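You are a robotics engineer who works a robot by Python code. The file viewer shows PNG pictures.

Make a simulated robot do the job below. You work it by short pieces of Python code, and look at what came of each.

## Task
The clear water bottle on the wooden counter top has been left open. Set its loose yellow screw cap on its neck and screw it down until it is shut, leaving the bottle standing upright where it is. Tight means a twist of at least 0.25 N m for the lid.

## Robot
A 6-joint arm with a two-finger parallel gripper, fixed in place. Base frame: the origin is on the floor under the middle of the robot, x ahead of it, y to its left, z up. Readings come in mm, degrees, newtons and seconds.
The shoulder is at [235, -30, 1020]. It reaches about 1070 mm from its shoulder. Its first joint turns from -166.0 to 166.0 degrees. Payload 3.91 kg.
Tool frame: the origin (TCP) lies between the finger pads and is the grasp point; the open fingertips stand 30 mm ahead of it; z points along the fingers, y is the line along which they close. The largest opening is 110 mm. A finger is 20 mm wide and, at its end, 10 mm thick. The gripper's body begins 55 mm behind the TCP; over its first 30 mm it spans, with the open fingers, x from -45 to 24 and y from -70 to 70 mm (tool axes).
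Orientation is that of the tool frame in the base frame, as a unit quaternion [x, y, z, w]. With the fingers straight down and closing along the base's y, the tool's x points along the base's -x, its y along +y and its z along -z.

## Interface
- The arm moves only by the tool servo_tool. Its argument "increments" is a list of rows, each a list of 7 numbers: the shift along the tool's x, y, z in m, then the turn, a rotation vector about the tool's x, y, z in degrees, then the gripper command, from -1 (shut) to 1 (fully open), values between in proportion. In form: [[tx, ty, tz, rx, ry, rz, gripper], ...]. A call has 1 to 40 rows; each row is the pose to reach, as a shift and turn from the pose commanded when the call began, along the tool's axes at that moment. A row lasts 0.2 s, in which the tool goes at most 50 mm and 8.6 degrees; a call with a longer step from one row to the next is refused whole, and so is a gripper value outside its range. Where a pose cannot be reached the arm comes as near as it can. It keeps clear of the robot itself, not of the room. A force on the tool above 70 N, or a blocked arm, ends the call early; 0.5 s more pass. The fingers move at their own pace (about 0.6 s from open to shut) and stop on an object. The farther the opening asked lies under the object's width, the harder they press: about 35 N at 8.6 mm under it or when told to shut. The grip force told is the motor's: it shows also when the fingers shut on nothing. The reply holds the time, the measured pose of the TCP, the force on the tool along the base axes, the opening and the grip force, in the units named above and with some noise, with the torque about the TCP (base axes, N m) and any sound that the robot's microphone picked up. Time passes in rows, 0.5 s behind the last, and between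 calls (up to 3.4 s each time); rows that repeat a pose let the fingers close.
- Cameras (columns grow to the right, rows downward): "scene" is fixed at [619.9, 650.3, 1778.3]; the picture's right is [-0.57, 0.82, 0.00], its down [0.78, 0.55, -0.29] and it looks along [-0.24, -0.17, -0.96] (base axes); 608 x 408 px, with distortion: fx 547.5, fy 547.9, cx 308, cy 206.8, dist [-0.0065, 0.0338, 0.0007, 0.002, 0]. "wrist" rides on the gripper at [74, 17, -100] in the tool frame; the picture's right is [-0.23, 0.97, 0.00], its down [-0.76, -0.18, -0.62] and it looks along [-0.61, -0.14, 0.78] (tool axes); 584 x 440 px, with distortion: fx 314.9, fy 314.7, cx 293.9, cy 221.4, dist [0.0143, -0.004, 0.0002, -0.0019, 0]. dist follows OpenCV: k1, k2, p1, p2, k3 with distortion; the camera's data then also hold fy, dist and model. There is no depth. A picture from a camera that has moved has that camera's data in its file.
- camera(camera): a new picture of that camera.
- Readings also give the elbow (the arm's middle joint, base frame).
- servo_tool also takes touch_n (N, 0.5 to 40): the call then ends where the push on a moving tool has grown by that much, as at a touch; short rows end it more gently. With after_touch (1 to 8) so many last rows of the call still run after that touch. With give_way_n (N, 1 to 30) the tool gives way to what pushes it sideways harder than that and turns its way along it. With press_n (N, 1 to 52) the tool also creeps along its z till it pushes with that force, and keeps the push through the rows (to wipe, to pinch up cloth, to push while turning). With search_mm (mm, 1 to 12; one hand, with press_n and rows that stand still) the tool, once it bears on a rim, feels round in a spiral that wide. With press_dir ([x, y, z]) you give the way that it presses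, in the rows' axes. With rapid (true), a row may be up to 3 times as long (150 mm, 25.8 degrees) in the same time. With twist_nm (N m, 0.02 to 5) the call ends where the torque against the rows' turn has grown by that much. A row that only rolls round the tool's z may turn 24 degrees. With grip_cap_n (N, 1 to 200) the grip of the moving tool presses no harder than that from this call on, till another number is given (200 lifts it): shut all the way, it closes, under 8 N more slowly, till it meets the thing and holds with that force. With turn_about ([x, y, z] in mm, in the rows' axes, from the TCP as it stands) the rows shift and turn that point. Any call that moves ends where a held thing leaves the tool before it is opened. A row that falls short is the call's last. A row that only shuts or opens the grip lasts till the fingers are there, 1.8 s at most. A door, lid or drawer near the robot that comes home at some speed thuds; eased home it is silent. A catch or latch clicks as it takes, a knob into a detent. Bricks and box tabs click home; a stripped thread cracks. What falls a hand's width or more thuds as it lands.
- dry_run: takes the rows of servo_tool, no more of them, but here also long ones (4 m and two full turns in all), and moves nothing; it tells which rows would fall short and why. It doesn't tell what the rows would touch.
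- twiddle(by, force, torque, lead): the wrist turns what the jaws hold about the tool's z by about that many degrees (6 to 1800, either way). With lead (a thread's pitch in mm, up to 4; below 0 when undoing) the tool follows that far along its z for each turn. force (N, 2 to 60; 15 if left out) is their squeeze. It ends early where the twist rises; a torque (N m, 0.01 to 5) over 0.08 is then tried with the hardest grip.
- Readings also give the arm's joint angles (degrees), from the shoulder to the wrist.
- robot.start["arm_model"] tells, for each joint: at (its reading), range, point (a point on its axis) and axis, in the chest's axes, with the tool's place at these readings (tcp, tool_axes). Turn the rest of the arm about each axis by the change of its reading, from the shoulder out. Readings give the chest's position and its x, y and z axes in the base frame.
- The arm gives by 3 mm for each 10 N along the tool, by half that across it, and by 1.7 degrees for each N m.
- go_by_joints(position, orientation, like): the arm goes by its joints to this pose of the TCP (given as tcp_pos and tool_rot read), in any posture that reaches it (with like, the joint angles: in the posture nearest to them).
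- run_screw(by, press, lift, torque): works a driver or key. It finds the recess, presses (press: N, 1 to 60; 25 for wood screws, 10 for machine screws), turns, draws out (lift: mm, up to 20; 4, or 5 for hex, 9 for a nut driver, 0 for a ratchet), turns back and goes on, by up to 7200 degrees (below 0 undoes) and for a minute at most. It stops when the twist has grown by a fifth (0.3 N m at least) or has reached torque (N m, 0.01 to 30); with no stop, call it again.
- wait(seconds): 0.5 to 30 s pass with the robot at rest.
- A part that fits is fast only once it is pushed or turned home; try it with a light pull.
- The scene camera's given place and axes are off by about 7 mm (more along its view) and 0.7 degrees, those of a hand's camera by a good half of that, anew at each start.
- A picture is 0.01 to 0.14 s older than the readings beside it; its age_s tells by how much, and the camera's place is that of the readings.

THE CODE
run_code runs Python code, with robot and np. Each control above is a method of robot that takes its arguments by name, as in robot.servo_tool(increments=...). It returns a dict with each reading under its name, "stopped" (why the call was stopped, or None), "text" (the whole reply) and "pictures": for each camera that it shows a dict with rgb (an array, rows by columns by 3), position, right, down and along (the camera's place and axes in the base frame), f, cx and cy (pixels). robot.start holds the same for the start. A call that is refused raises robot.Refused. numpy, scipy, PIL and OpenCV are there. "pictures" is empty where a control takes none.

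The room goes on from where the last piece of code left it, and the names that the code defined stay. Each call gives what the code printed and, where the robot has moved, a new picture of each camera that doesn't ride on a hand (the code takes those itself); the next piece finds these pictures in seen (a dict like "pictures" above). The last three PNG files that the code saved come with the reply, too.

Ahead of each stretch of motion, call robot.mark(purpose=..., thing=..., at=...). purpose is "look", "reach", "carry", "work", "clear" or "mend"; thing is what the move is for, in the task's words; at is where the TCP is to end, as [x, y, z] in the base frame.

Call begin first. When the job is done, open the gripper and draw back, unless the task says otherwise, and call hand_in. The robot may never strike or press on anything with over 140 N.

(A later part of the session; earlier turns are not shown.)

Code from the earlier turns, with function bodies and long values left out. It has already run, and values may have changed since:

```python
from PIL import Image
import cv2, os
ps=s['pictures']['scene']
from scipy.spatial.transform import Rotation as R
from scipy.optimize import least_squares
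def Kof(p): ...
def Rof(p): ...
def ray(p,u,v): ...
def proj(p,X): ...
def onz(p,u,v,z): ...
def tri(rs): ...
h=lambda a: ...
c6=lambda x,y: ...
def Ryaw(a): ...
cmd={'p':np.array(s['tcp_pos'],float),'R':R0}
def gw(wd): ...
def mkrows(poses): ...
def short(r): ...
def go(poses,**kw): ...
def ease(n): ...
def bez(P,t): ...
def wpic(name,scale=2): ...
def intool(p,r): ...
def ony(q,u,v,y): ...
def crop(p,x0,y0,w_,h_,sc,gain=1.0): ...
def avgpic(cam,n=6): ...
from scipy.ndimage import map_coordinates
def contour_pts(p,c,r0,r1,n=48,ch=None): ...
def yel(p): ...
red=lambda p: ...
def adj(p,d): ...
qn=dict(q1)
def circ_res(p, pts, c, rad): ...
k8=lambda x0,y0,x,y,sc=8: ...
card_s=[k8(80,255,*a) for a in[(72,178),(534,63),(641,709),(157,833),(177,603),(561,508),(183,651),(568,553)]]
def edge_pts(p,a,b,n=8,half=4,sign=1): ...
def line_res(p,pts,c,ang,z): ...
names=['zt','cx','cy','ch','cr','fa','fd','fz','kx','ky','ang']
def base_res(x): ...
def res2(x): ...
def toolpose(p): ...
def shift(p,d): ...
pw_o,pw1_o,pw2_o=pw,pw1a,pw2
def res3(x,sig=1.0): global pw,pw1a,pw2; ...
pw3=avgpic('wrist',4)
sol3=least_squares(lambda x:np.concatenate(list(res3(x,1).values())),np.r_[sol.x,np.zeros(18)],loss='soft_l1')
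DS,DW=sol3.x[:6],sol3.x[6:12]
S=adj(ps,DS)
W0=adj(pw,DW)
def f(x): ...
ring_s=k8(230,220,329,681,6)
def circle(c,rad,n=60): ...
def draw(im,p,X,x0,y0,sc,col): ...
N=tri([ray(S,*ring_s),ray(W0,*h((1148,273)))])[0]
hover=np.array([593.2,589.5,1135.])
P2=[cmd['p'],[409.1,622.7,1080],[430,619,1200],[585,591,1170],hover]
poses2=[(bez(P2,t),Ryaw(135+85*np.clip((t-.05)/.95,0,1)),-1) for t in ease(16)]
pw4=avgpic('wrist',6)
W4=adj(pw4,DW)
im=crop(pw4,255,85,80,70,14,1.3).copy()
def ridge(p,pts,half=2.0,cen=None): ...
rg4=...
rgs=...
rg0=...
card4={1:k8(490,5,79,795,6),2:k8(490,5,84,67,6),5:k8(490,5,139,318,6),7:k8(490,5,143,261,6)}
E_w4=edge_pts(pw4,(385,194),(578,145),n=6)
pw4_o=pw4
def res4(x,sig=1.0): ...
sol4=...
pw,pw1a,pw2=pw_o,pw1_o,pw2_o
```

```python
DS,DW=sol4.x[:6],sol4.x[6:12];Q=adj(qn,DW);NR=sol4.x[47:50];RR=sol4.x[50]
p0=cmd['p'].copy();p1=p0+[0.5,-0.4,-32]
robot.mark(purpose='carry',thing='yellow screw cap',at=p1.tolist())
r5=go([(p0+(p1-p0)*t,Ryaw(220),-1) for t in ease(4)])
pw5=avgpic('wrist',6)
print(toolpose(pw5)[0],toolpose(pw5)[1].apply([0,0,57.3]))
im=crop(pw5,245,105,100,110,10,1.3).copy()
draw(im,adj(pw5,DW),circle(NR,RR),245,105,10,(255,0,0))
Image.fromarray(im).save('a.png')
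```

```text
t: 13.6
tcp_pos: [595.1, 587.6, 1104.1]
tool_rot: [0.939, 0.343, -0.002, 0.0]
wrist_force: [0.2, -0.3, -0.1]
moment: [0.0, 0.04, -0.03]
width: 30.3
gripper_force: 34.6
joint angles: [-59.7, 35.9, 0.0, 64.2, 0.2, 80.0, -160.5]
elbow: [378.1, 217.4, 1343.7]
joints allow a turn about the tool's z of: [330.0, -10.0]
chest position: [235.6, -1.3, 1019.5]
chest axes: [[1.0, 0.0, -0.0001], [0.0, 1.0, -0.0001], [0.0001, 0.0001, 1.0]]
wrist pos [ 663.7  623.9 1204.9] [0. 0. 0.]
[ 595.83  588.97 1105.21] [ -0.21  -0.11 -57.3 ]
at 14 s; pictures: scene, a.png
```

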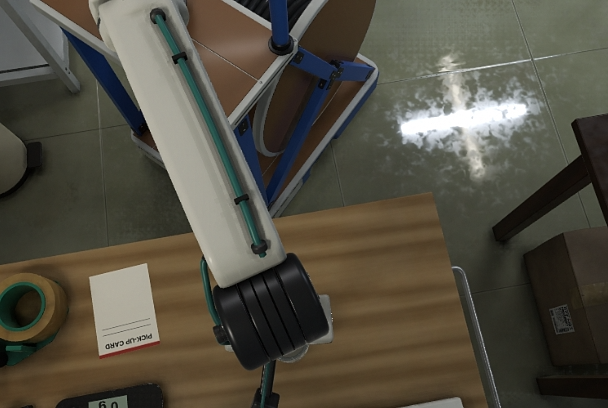

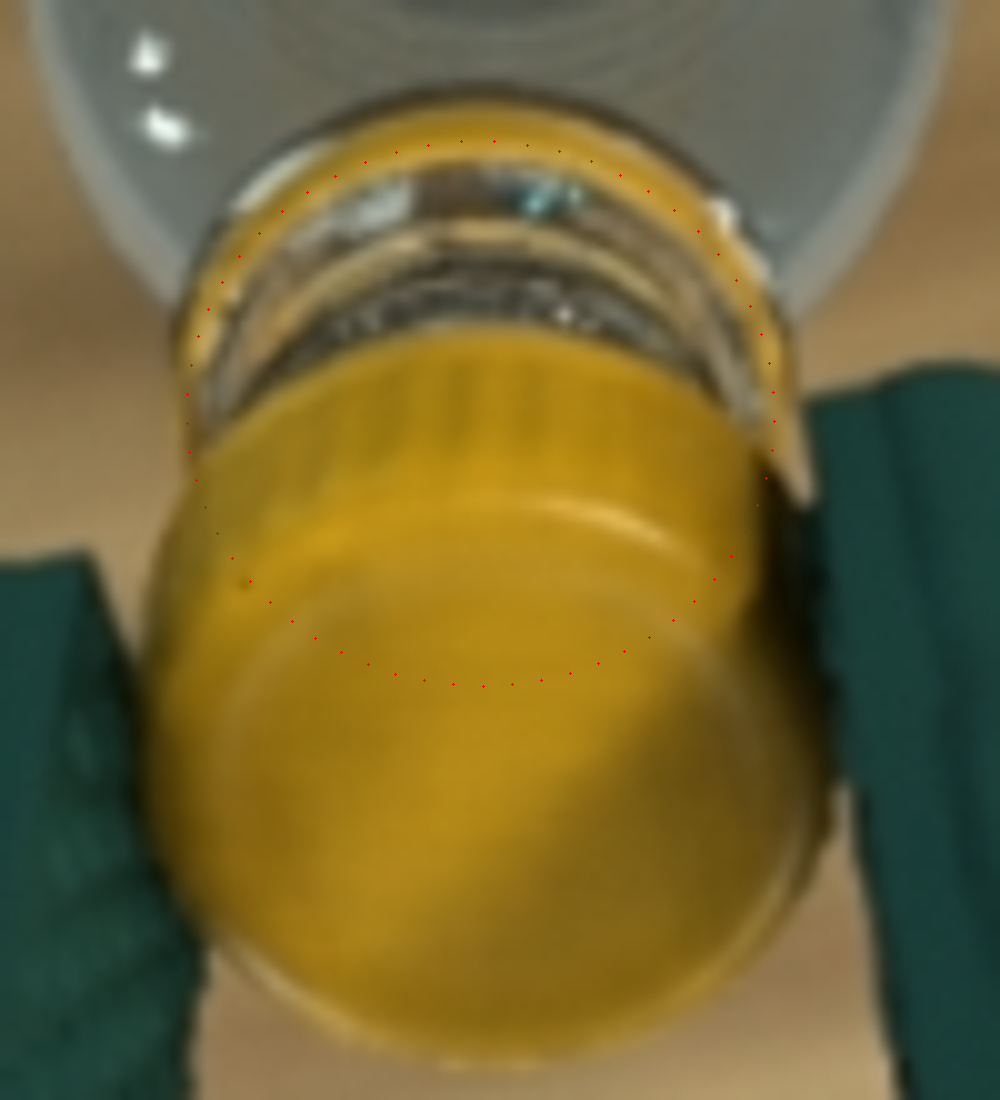

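```python
p0=cmd['p'].copy()
dz=[3,6,8,10,11.5,13,14.5,16,17.5,19,20.5,22]
robot.mark(purpose='carry',thing='yellow screw cap',at=(p0+[0,0,-16]).tolist())
r6=go([(p0+[0,0,-d],Ryaw(220),-1) for d in dz],touch_n=4)
pw6=avgpic('wrist',4)
print(r6['stopped'],toolpose(pw6)[0],toolpose(pw6)[1].apply([0,0,57.3]))
im=crop(pw6,245,105,100,110,10,1.3).copy()
draw(im,adj(pw6,DW),circle(NR,RR),245,105,10,(255,0,0))
Image.fromarray(im).save('a.png')
Image.fromarray(crop(pw6,0,0,584,440,2)).save('w6.png')
```

```text
t: 16.4
tcp_pos: [594.4, 588.4, 1087.6]
tool_rot: [0.939, 0.343, -0.002, 0.0]
wrist_force: [-0.8, -0.1, 0.4]
moment: [-0.01, 0.01, -0.02]
width: 30.3
gripper_force: 34.9
joint angles: [-59.7, 36.2, 0.0, 66.1, 0.2, 77.9, -160.5]
elbow: [379.9, 216.2, 1341.3]
joints allow a turn about the tool's z of: [330.0, -10.0]
chest position: [235.6, -1.3, 1019.5]
chest axes: [[1.0, 0.0, -0.0001], [0.0, 1.0, -0.0001], [0.0001, 0.0001, 1.0]]
stopped in row 12: the force on the tool changed by as much as was asked; the commanded pose now lies on the row's line, as far along as the tool got
wrist pos [ 664.1  622.8 1187.3] [0. 0. 0.]
stopped in row 12: the force on the tool changed by as much as was asked; the commanded pose now lies on the row's line, as far along as the tool got [ 596.33  588.12 1087.45] [ -0.18   0.09 -57.3 ]
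at 16 s; pictures: scene, a.png, w6.png
```

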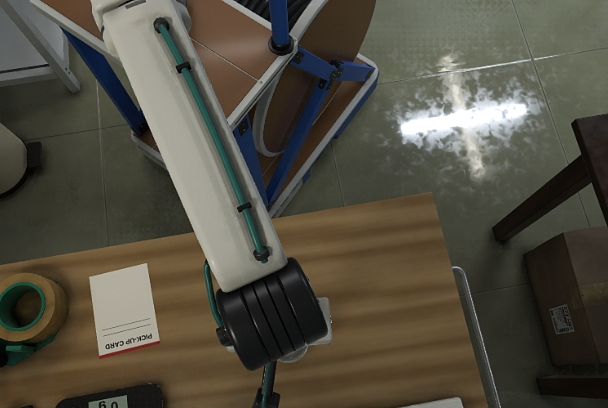

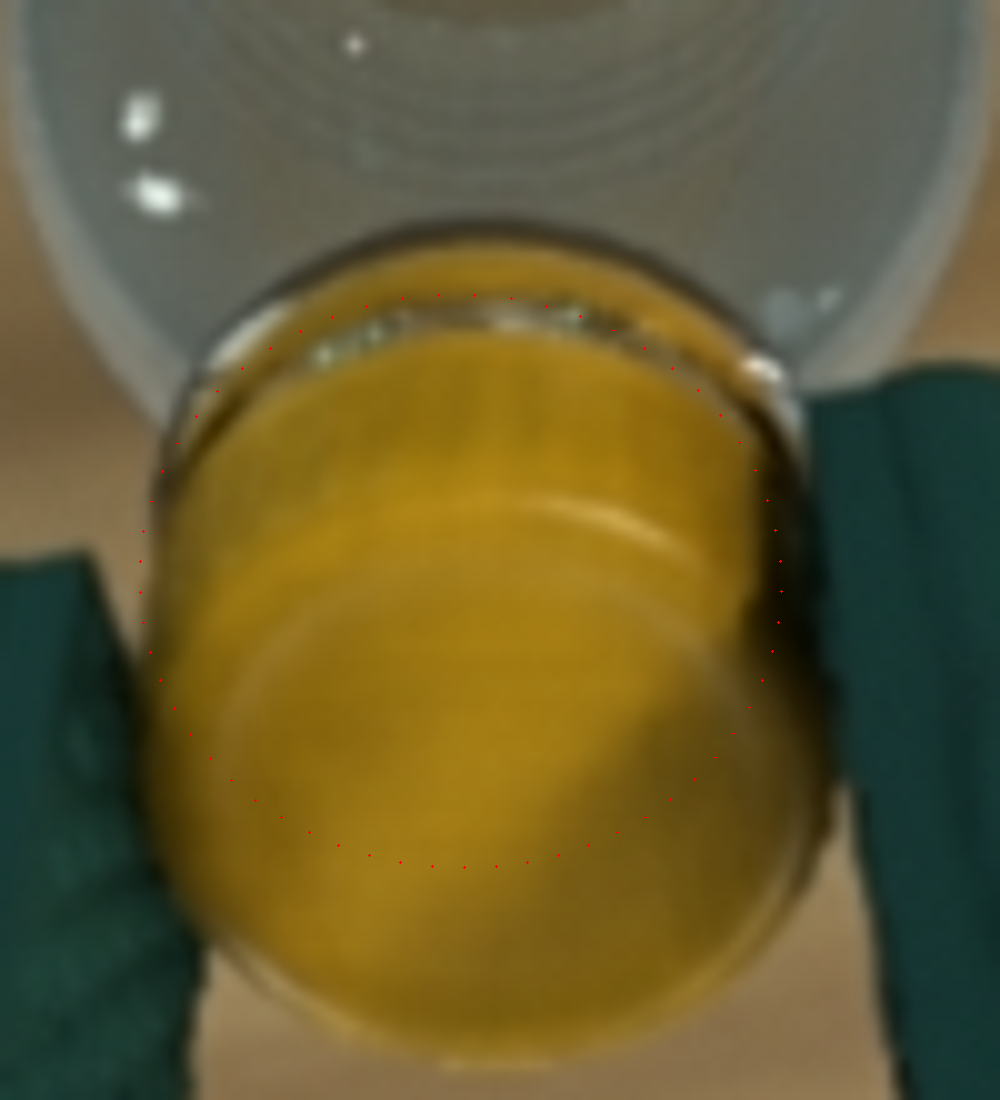

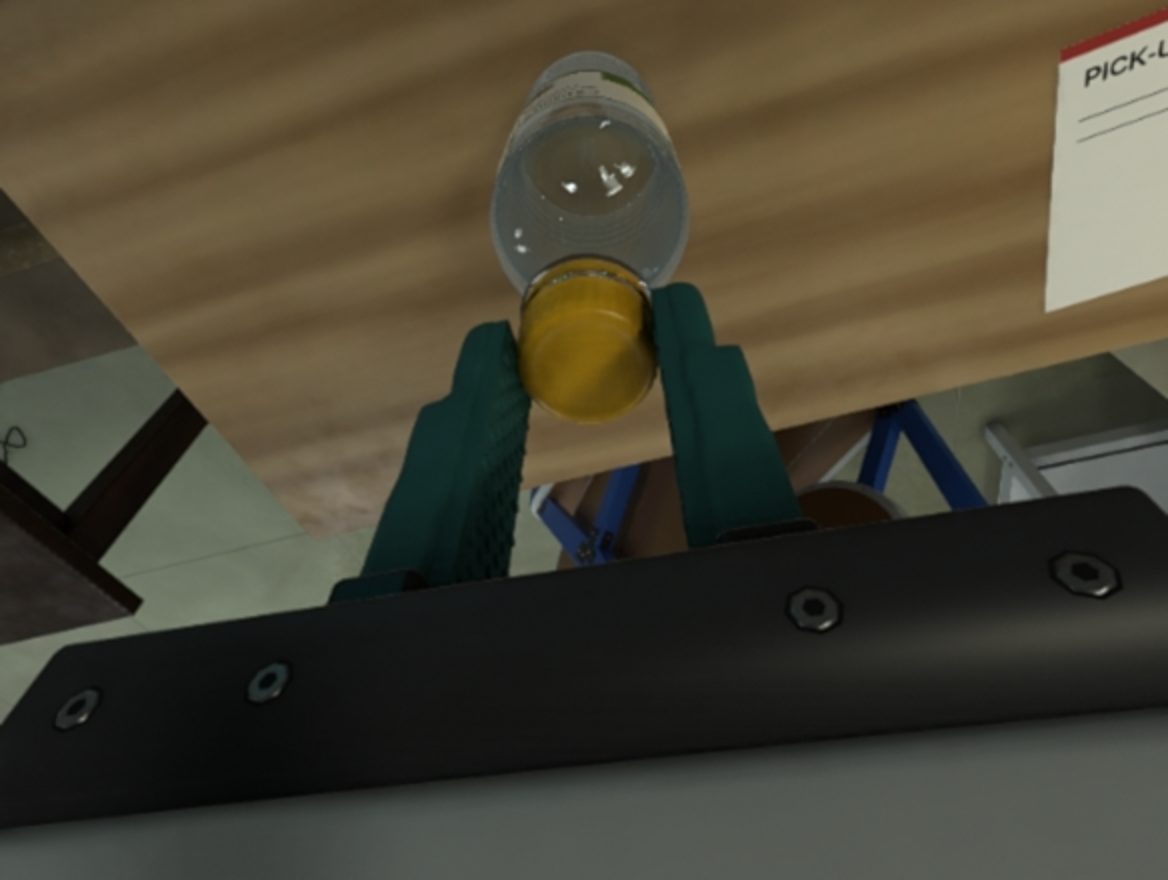

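```python
robot.mark(purpose='work',thing='yellow screw cap',at=[594,588.5,1085])
ang=[0,4,12]+list(range(24,241,12))
r7=robot.servo_tool(increments=[[0,0,0,0,0,float(a),-1] for a in ang],press_n=14,twist_nm=0.2)
print(r7['text'])
pw7=avgpic('wrist',4)
print(toolpose(pw7)[0],toolpose(pw7)[1].apply([0,0,57.3]))
Image.fromarray(crop(pw7,245,105,100,110,10,1.3)).save('a.png')
Image.fromarray(crop(pw7,0,0,584,440,2)).save('w7.png')
```

```text
t: 21.2
tcp_pos: [595.6, 587.8, 1083.9]
tool_rot: [0.174, 0.985, -0.001, 0.001]
wrist_force: [-0.4, -0.7, 14.2]
moment: [-0.2, -0.02, 0.04]
width: 30.3
gripper_force: 34.8
joint angles: [-59.8, 36.2, 0.0, 66.4, -0.1, 77.5, 79.8]
elbow: [379.3, 217.8, 1341.4]
joints allow a turn about the tool's z of: [90.0, -250.0]
chest position: [235.3, -1.6, 1019.6]
chest axes: [[1.0, 0.0, 0.0002], [0.0, 1.0, 0.0002], [-0.0002, -0.0002, 1.0]]
wrist pos [ 532.1  630.  1184.7] [0. 0. 0.]
[ 595.83  588.59 1084.75] [ -0.    -0.08 -57.3 ]
at 21 s; pictures: scene, a.png, w7.png
```

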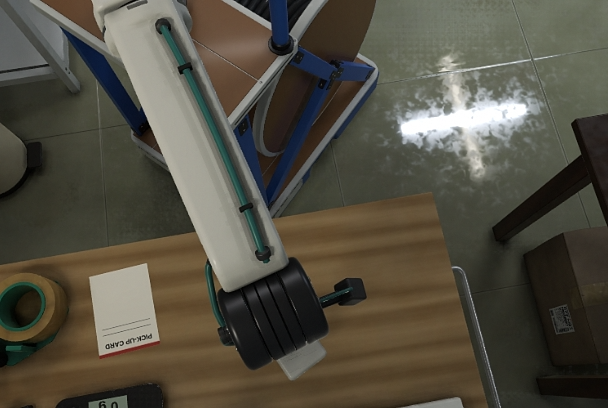

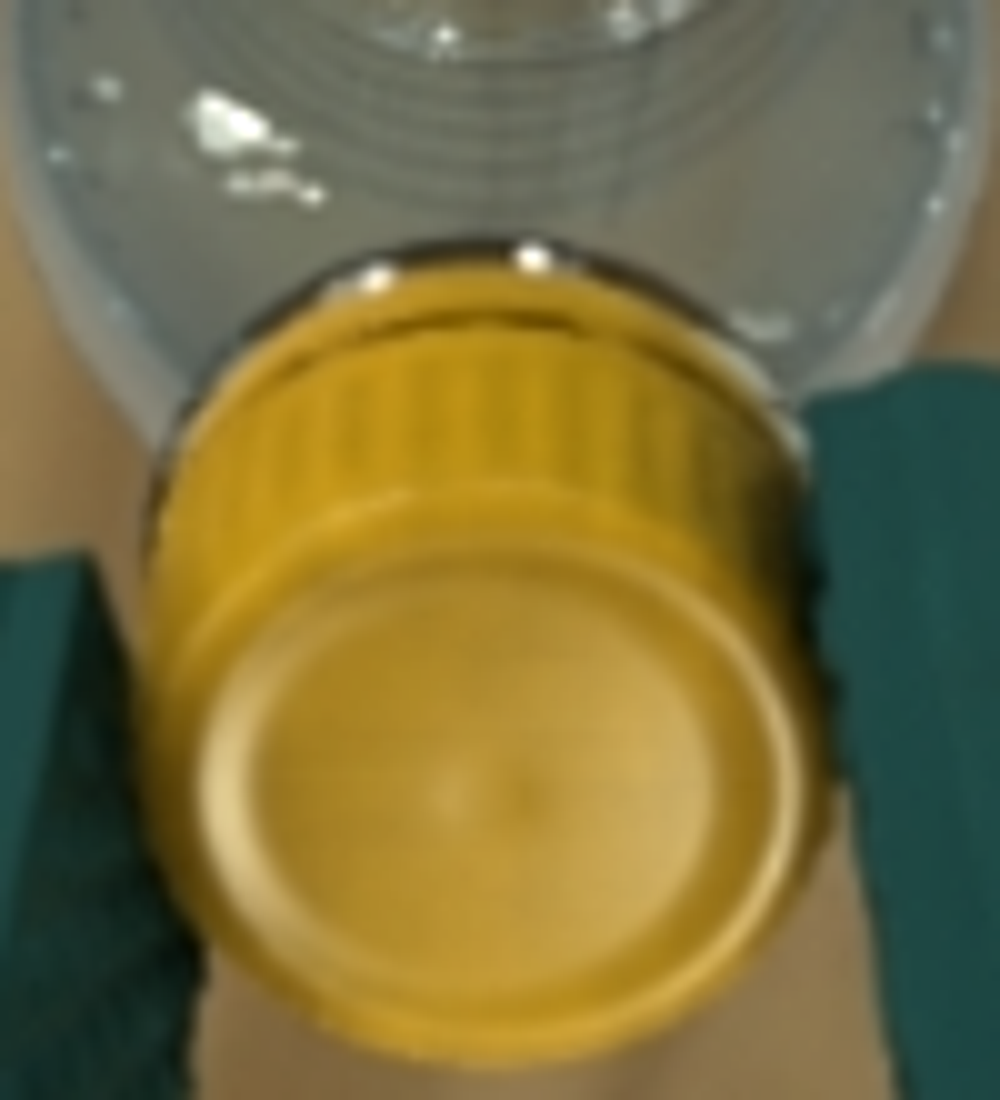

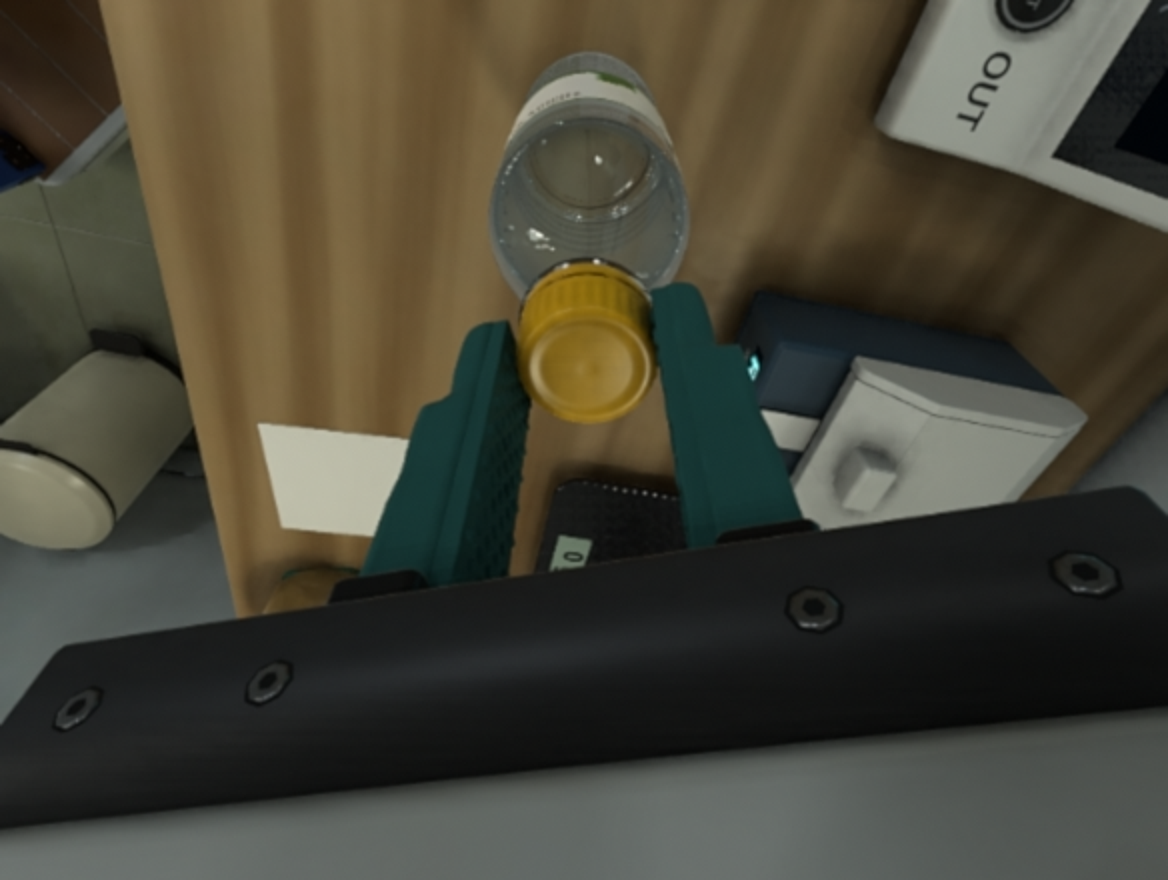

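```python
def unwrap(p,c=(595.3,589.0),rad=31.5,z0=880,z1=985):
    P=adj(p,DW);az=np.radians(np.arange(0,360,.25));zz=np.arange(z1,z0,-.5)
    A,Z=np.meshgrid(az,zz);X=np.c_[c[0]+rad*np.cos(A).ravel(),c[1]+rad*np.sin(A).ravel(),Z.ravel()]
    uv=proj(P,X);n=np.c_[np.cos(A).ravel(),np.sin(A).ravel()]
    vis=((P['position'][:2]-X[:,:2])*n).sum(1)>0
    im=np.stack([map_coordinates(p['rgb'][...,k].astype(float),[uv[:,1],uv[:,0]],order=3) for k in range(3)],-1)*vis[:,None]
    im=np.clip(im*1.3,0,255).reshape(len(zz),len(az),3).astype(np.uint8).copy()
    for a in range(0,360,30): cv2.putText(im,str(a),(a*4,12),0,.4,(255,0,0));cv2.line(im,(a*4,14),(a*4,24),(255,0,0))
    return im
Image.fromarray(np.vstack([unwrap(p) for p in(pw_o,pw4_o,pw6,pw7)])).save('a.png')
```

```text
at 21 s; pictures: a.png
```

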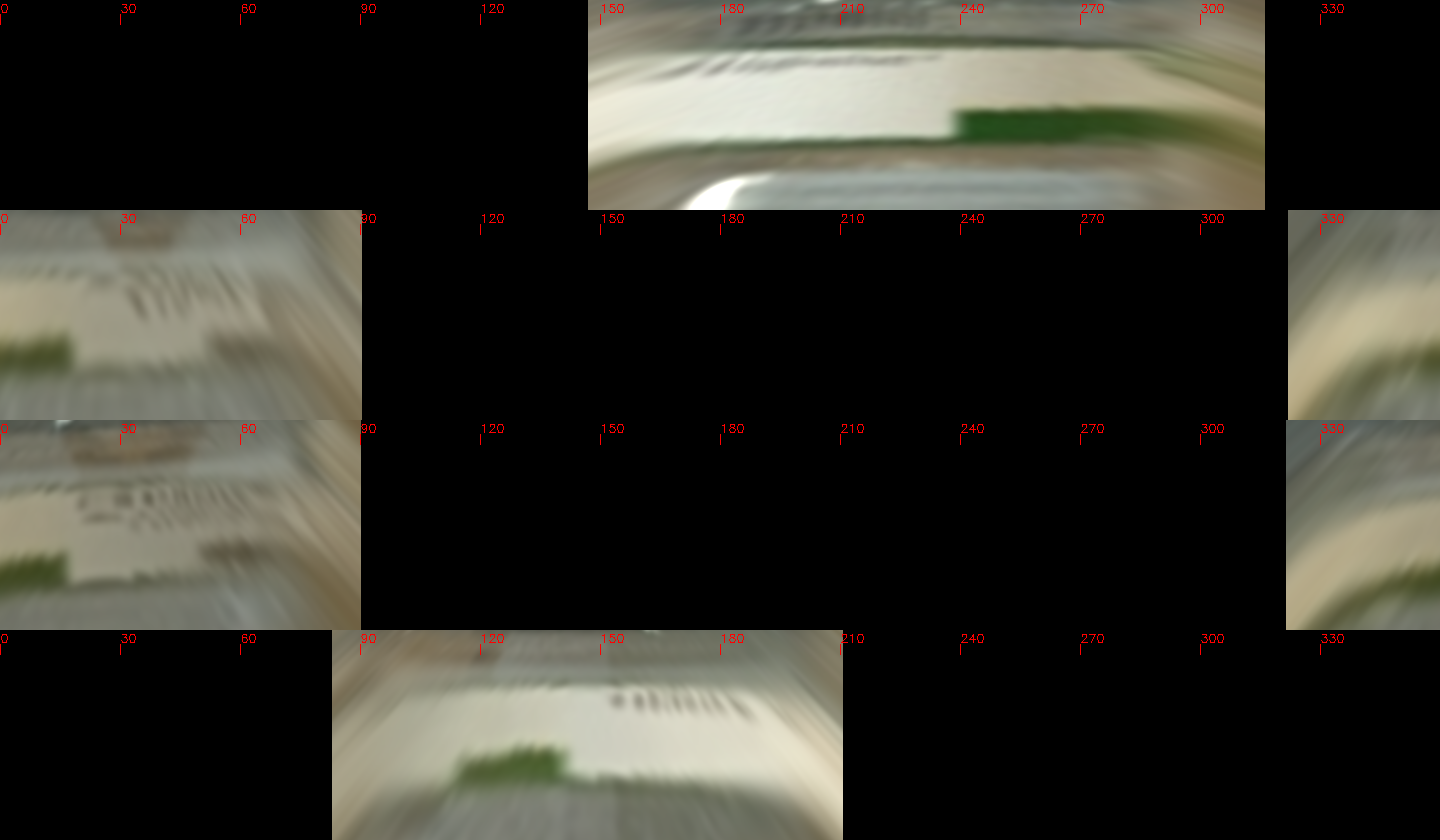

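```python
robot.mark(purpose='work',thing='yellow screw cap',at=[595,588,1083])
ang=[1,3]+list(np.arange(7,88,4))
r8=robot.servo_tool(increments=[[0,0,0,0,0,float(a),-1] for a in ang],press_n=28,twist_nm=0.34)
print(r8['text'])
pw8=avgpic('wrist',4)
print(toolpose(pw8)[0],toolpose(pw8)[1].apply([0,0,57.3]))
Image.fromarray(crop(pw8,245,105,100,110,10,1.3)).save('b.png')
Image.fromarray(np.vstack([unwrap(p) for p in(pw_o,pw6,pw7,pw8)])).save('a.png')
```

```text
t: 29.1
tcp_pos: [594.7, 589.6, 1083.4]
tool_rot: [0.801, 0.599, 0.004, -0.001]
wrist_force: [0.1, -0.1, 27.3]
moment: [0.04, 0.13, 0.29]
width: 30.3
gripper_force: 35.1
joint angles: [-59.8, 36.2, 0.0, 66.6, 0.0, 76.8, 166.3]
elbow: [378.3, 217.3, 1341.8]
joints allow a turn about the tool's z of: [0.0, -340.0]
chest position: [235.1, -1.8, 1019.6]
chest axes: [[1.0, 0.0001, 0.0005], [-0.0001, 1.0, 0.0005], [-0.0005, -0.0005, 1.0]]
wrist pos [ 632.1  655.9 1185. ] [0. 0. 0.]
[ 595.26  590.65 1084.23] [  0.27   0.51 -57.3 ]
at 29 s; pictures: scene, b.png, a.png
```

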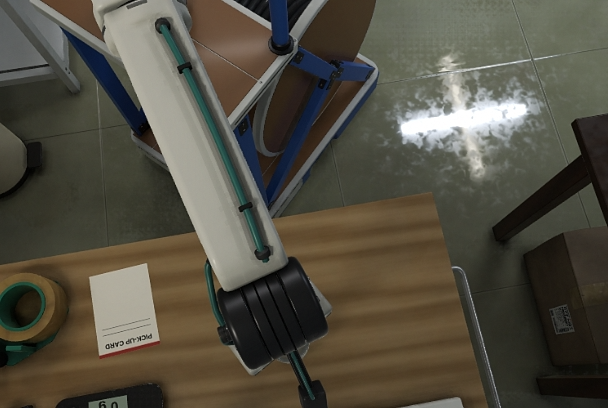

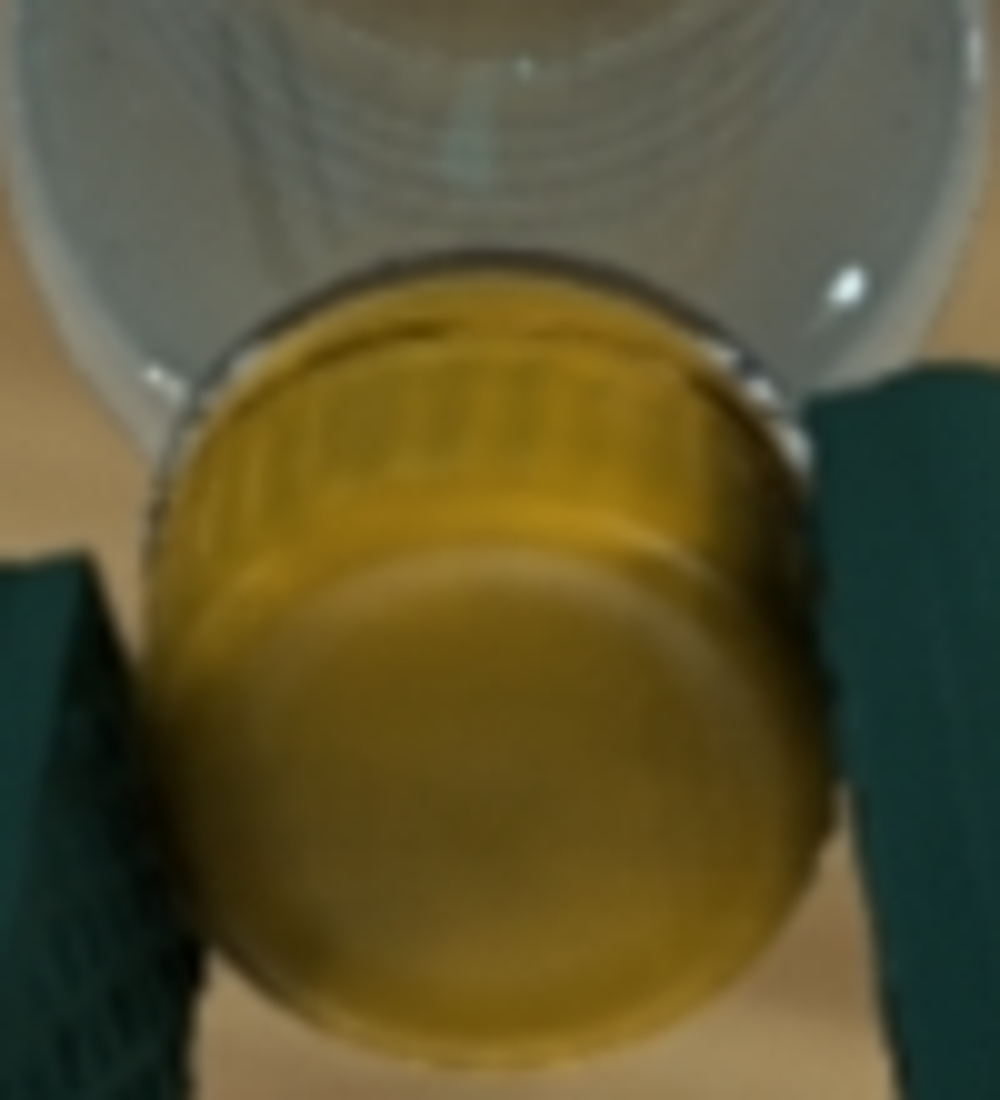

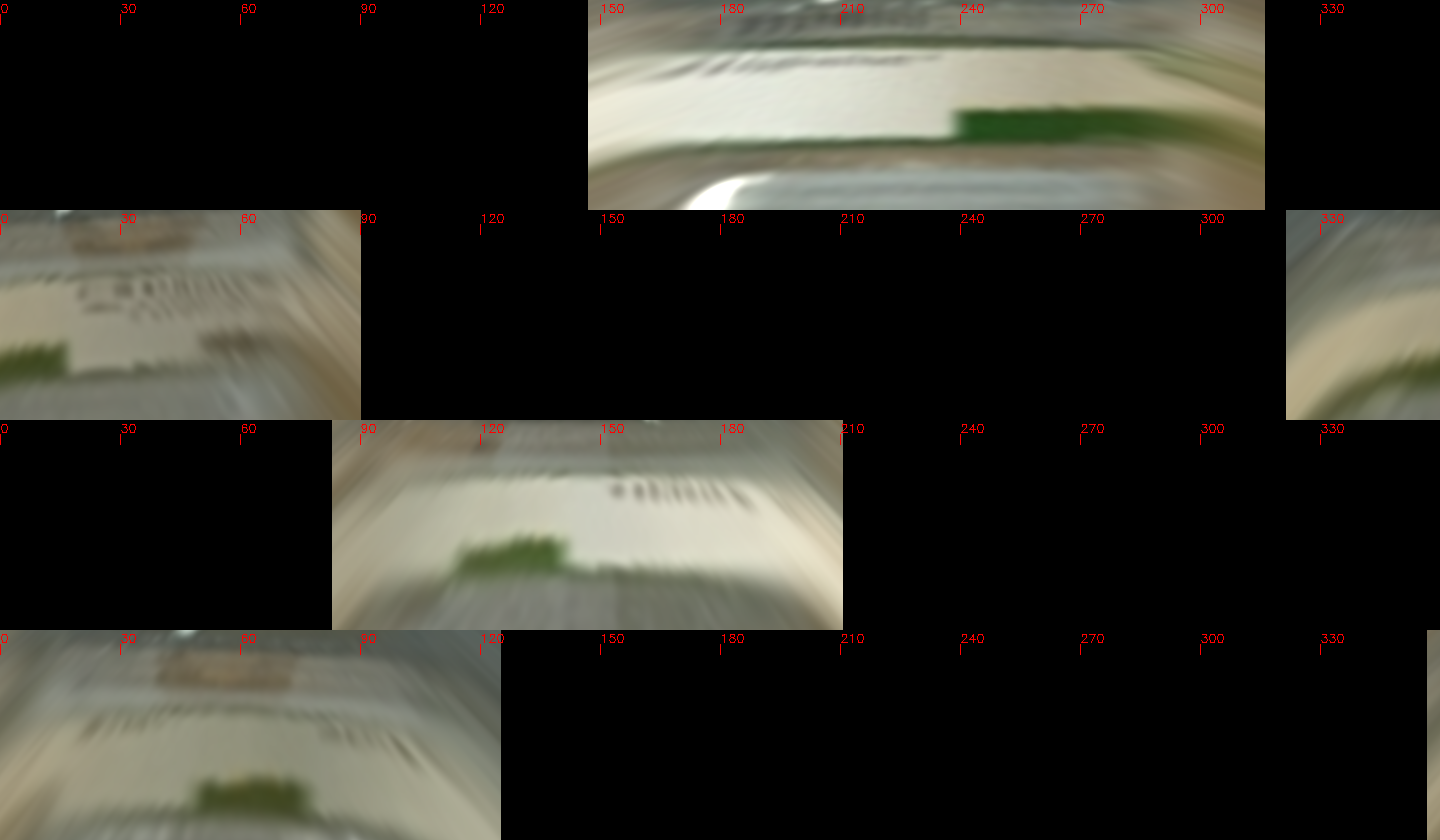

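```python
Image.fromarray(np.vstack([unwrap(p,rad=30.2,z0=880,z1=985) for p in(pw_o,pw6,pw7,pw8)])).save('a.png')
for p in(pw3,pw5,pw6,pw7,pw8):
    col=p['rgb'][200:222,290:298].astype(float).mean(1);f_=col[:,0]-col[:,2]
    rr=np.arange(0,21,.05);v=map_coordinates(f_,[rr],order=3);print('cap far edge row',200+rr[np.argmin(np.gradient(v))])
Image.fromarray(np.hstack([crop(p,240,15,110,110,5,1.3) for p in(pw6,pw7,pw8)])).save('b.png')
```

```text
cap far edge row 211.5
cap far edge row 211.15
cap far edge row 211.25
cap far edge row 210.85
cap far edge row 211.9
at 29 s; pictures: a.png, b.png
```

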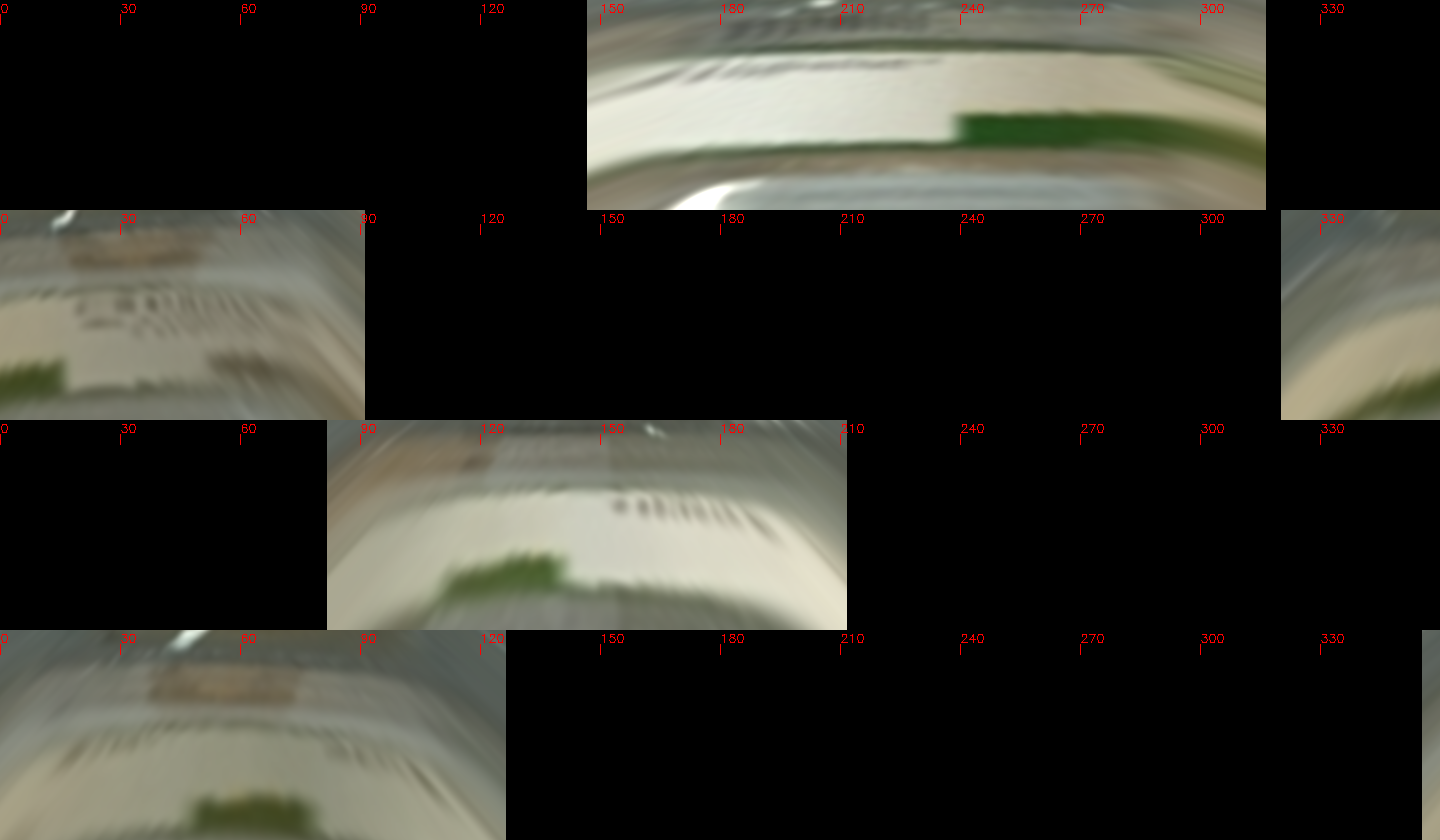

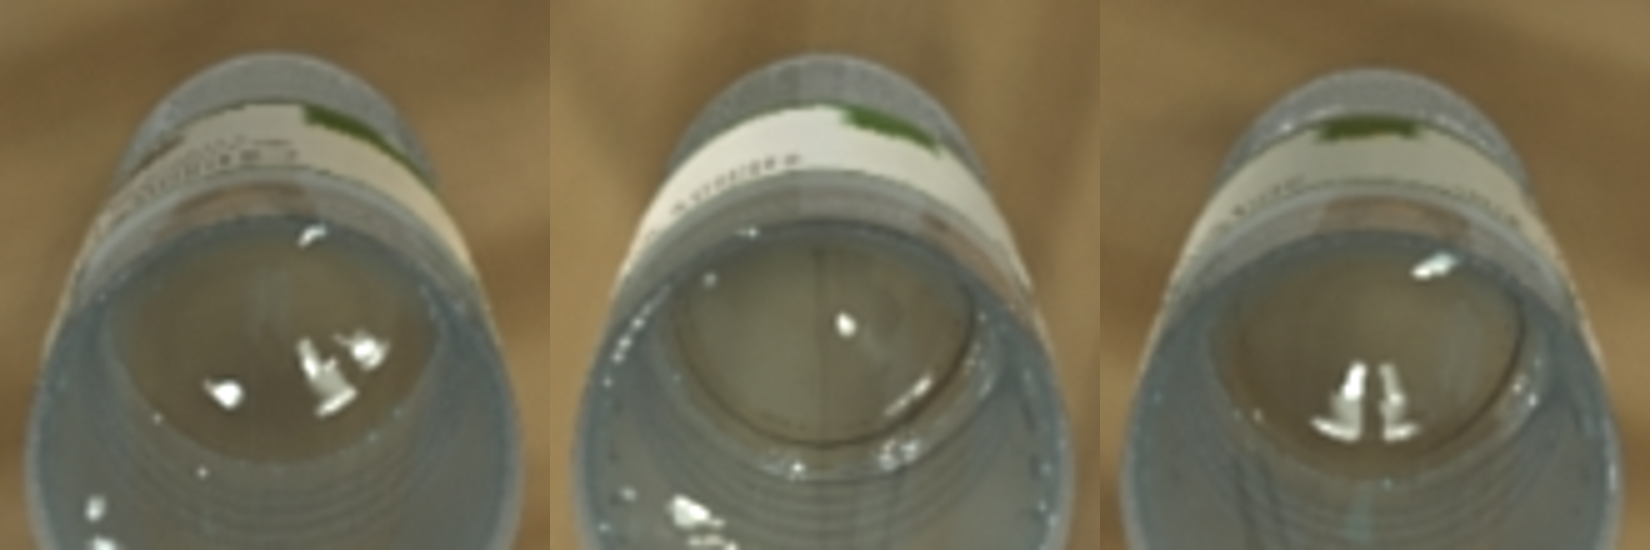

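```python
robot.mark(purpose='mend',thing='water bottle',at=[595,589,1084])
r9=robot.servo_tool(increments=[[0,0,0,0,0,0,-1]]*4,press_n=1)
print(r9['text'])
if r9['wrist_force'][2]<5:
    r10=robot.servo_tool(increments=[[0,0,0,0,0,float(-76*t),-1] for t in ease(8)],press_n=1,twist_nm=0.3)
    print(r10['text'])
pw10=avgpic('wrist',4)
print(toolpose(pw10)[0],toolpose(pw10)[1].apply([0,0,57.3]))
Image.fromarray(np.hstack([crop(p,240,15,110,210,5,1.3) for p in(pw7,pw8,pw10)])).save('b.png')
Image.fromarray(np.vstack([unwrap(p,rad=32) for p in(pw7,pw8,pw10)])).save('a.png')
```

```text
t: 30.1
tcp_pos: [594.7, 589.4, 1083.5]
tool_rot: [0.804, 0.595, 0.001, -0.004]
wrist_force: [-0.3, 1.2, 2.3]
mean force: [0.02, 0.65, 7.87]
moment: [0.23, 0.13, 0.03]
width: 30.3
gripper_force: 35.4
joint angles: [-59.8, 36.1, 0.0, 66.5, 0.2, 77.1, 166.7]
elbow: [379.7, 215.6, 1342.9]
joints allow a turn about the tool's z of: [0.0, -340.0]
chest position: [235.5, -1.3, 1019.5]
chest axes: [[1.0, 0.0, 0.0], [0.0, 1.0, -0.0001], [0.0, 0.0001, 1.0]]
t: 32.0
tcp_pos: [595.2, 589.3, 1083.3]
tool_rot: [0.267, 0.964, -0.006, -0.001]
wrist_force: [-1.8, -1.7, 0.5]
moment: [-0.3, 0.31, -0.04]
width: 30.3
gripper_force: 34.9
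joint angles: [-59.8, 36.5, 0.0, 66.0, 0.0, 78.1, 90.8]
elbow: [379.6, 220.4, 1341.0]
joints allow a turn about the tool's z of: [80.0, -260.0]
chest position: [235.5, -1.3, 1019.5]
chest axes: [[1.0, 0.0, 0.0], [0.0, 1.0, -0.0001], [0.0, 0.0001, 1.0]]
wrist pos [ 542.2  642.4 1183.7] [0. 0. 0.]
[ 596.41  589.06 1083.77] [ -0.28  -0.38 -57.3 ]
at 32 s; pictures: scene, b.png, a.png
```

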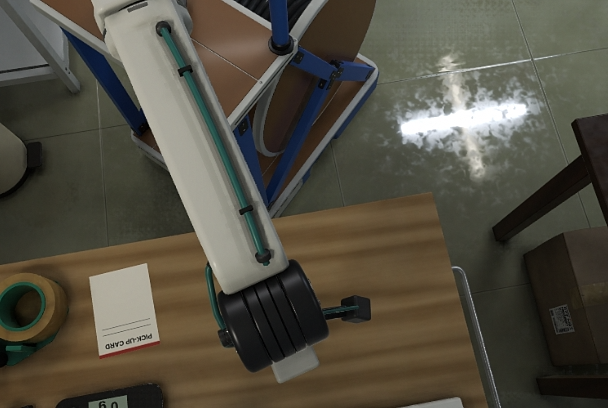

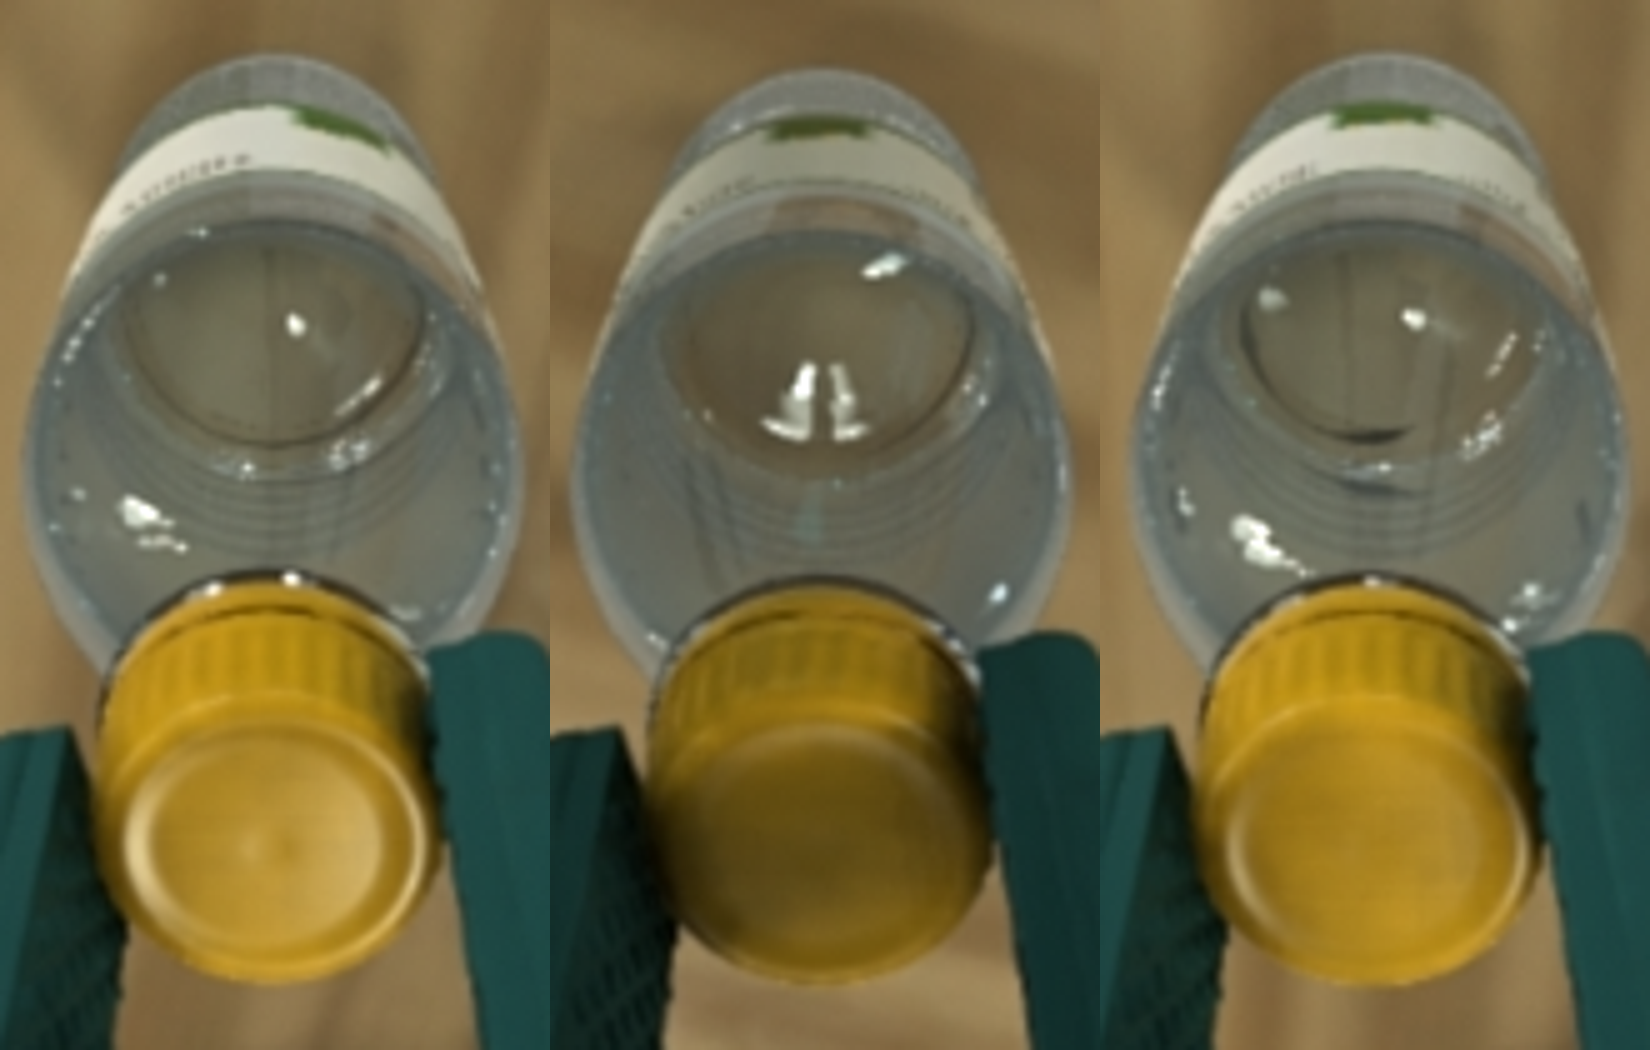

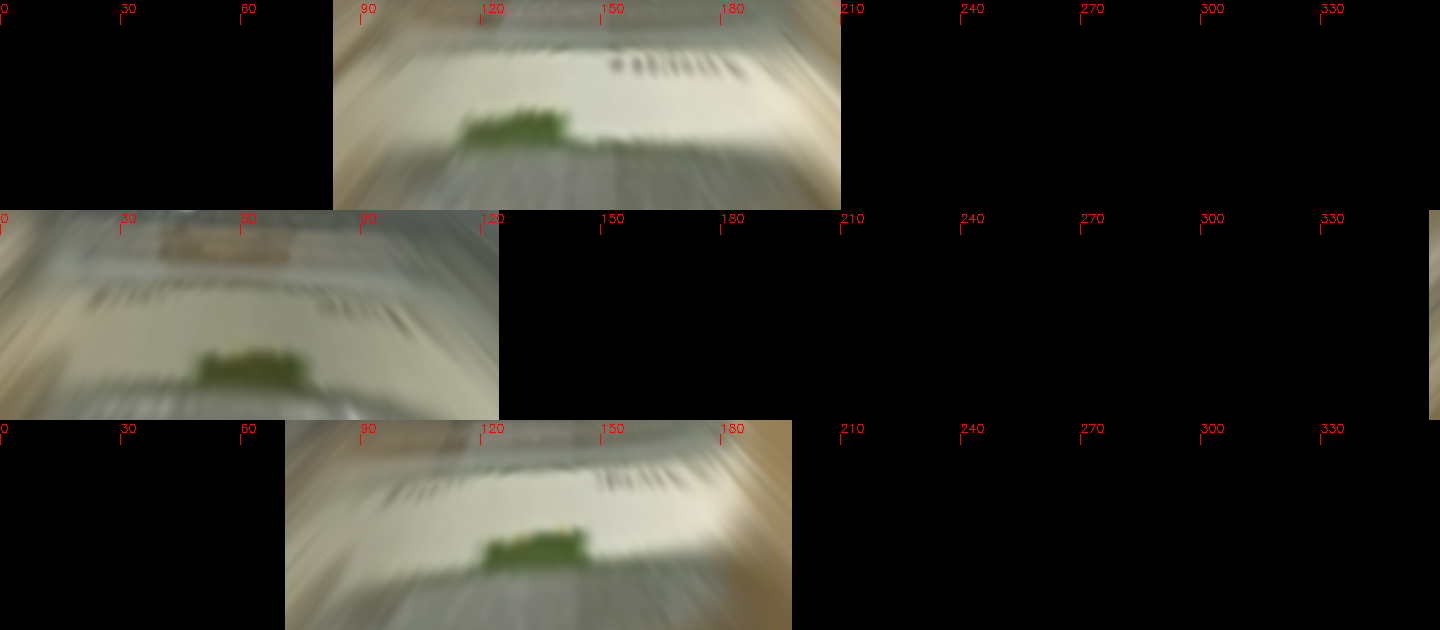

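```python
Rt=R.from_quat(r10['tool_rot']);sh=Rt.inv().apply([-1.2,-1.2,0])/1000
robot.mark(purpose='work',thing='yellow screw cap',at=[594,588,1083])
ang=[0,0,0,0,1]+list(np.arange(3,26,2))
rows=[[float(sh[0]*min(1,(i+1)/2)),float(sh[1]*min(1,(i+1)/2)),0,0,0,float(a),-1] for i,a in enumerate(ang)]
r11=robot.servo_tool(increments=rows,press_n=42,twist_nm=0.40)
print(r11['text'])
pw11=avgpic('wrist',4)
print(toolpose(pw11)[0],toolpose(pw11)[1].apply([0,0,57.3]))
Image.fromarray(np.hstack([crop(p,240,15,110,210,5,1.3) for p in(pw8,pw10,pw11)])).save('b.png')
Image.fromarray(np.vstack([unwrap(p,rad=32) for p in(pw7,pw10,pw11)])).save('a.png')
```

```text
t: 36.0
tcp_pos: [595.2, 589.5, 1081.6]
tool_rot: [0.353, 0.936, 0.008, 0.002]
wrist_force: [0.4, 0.0, 3.7]
moment: [0.02, 0.01, -0.01]
width: 30.4
gripper_force: 35.1
joint angles: [-59.8, 35.8, 0.0, 67.5, -0.1, 75.8, 101.1]
elbow: [378.3, 218.1, 1345.2]
joints allow a turn about the tool's z of: [70.0, -270.0]
chest position: [235.6, -1.3, 1019.5]
chest axes: [[1.0, 0.0001, -0.0001], [-0.0001, 1.0, -0.0001], [0.0001, 0.0001, 1.0]]
stopped in row 12: the torque grew by the amount asked; the commanded pose is now the measured one
wrist pos [ 551.5  649.8 1182.2] [0. 0. 0.]
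[ 596.88  589.49 1081.85] [  0.56   0.73 -57.29]
at 36 s; pictures: scene, b.png, a.png
```

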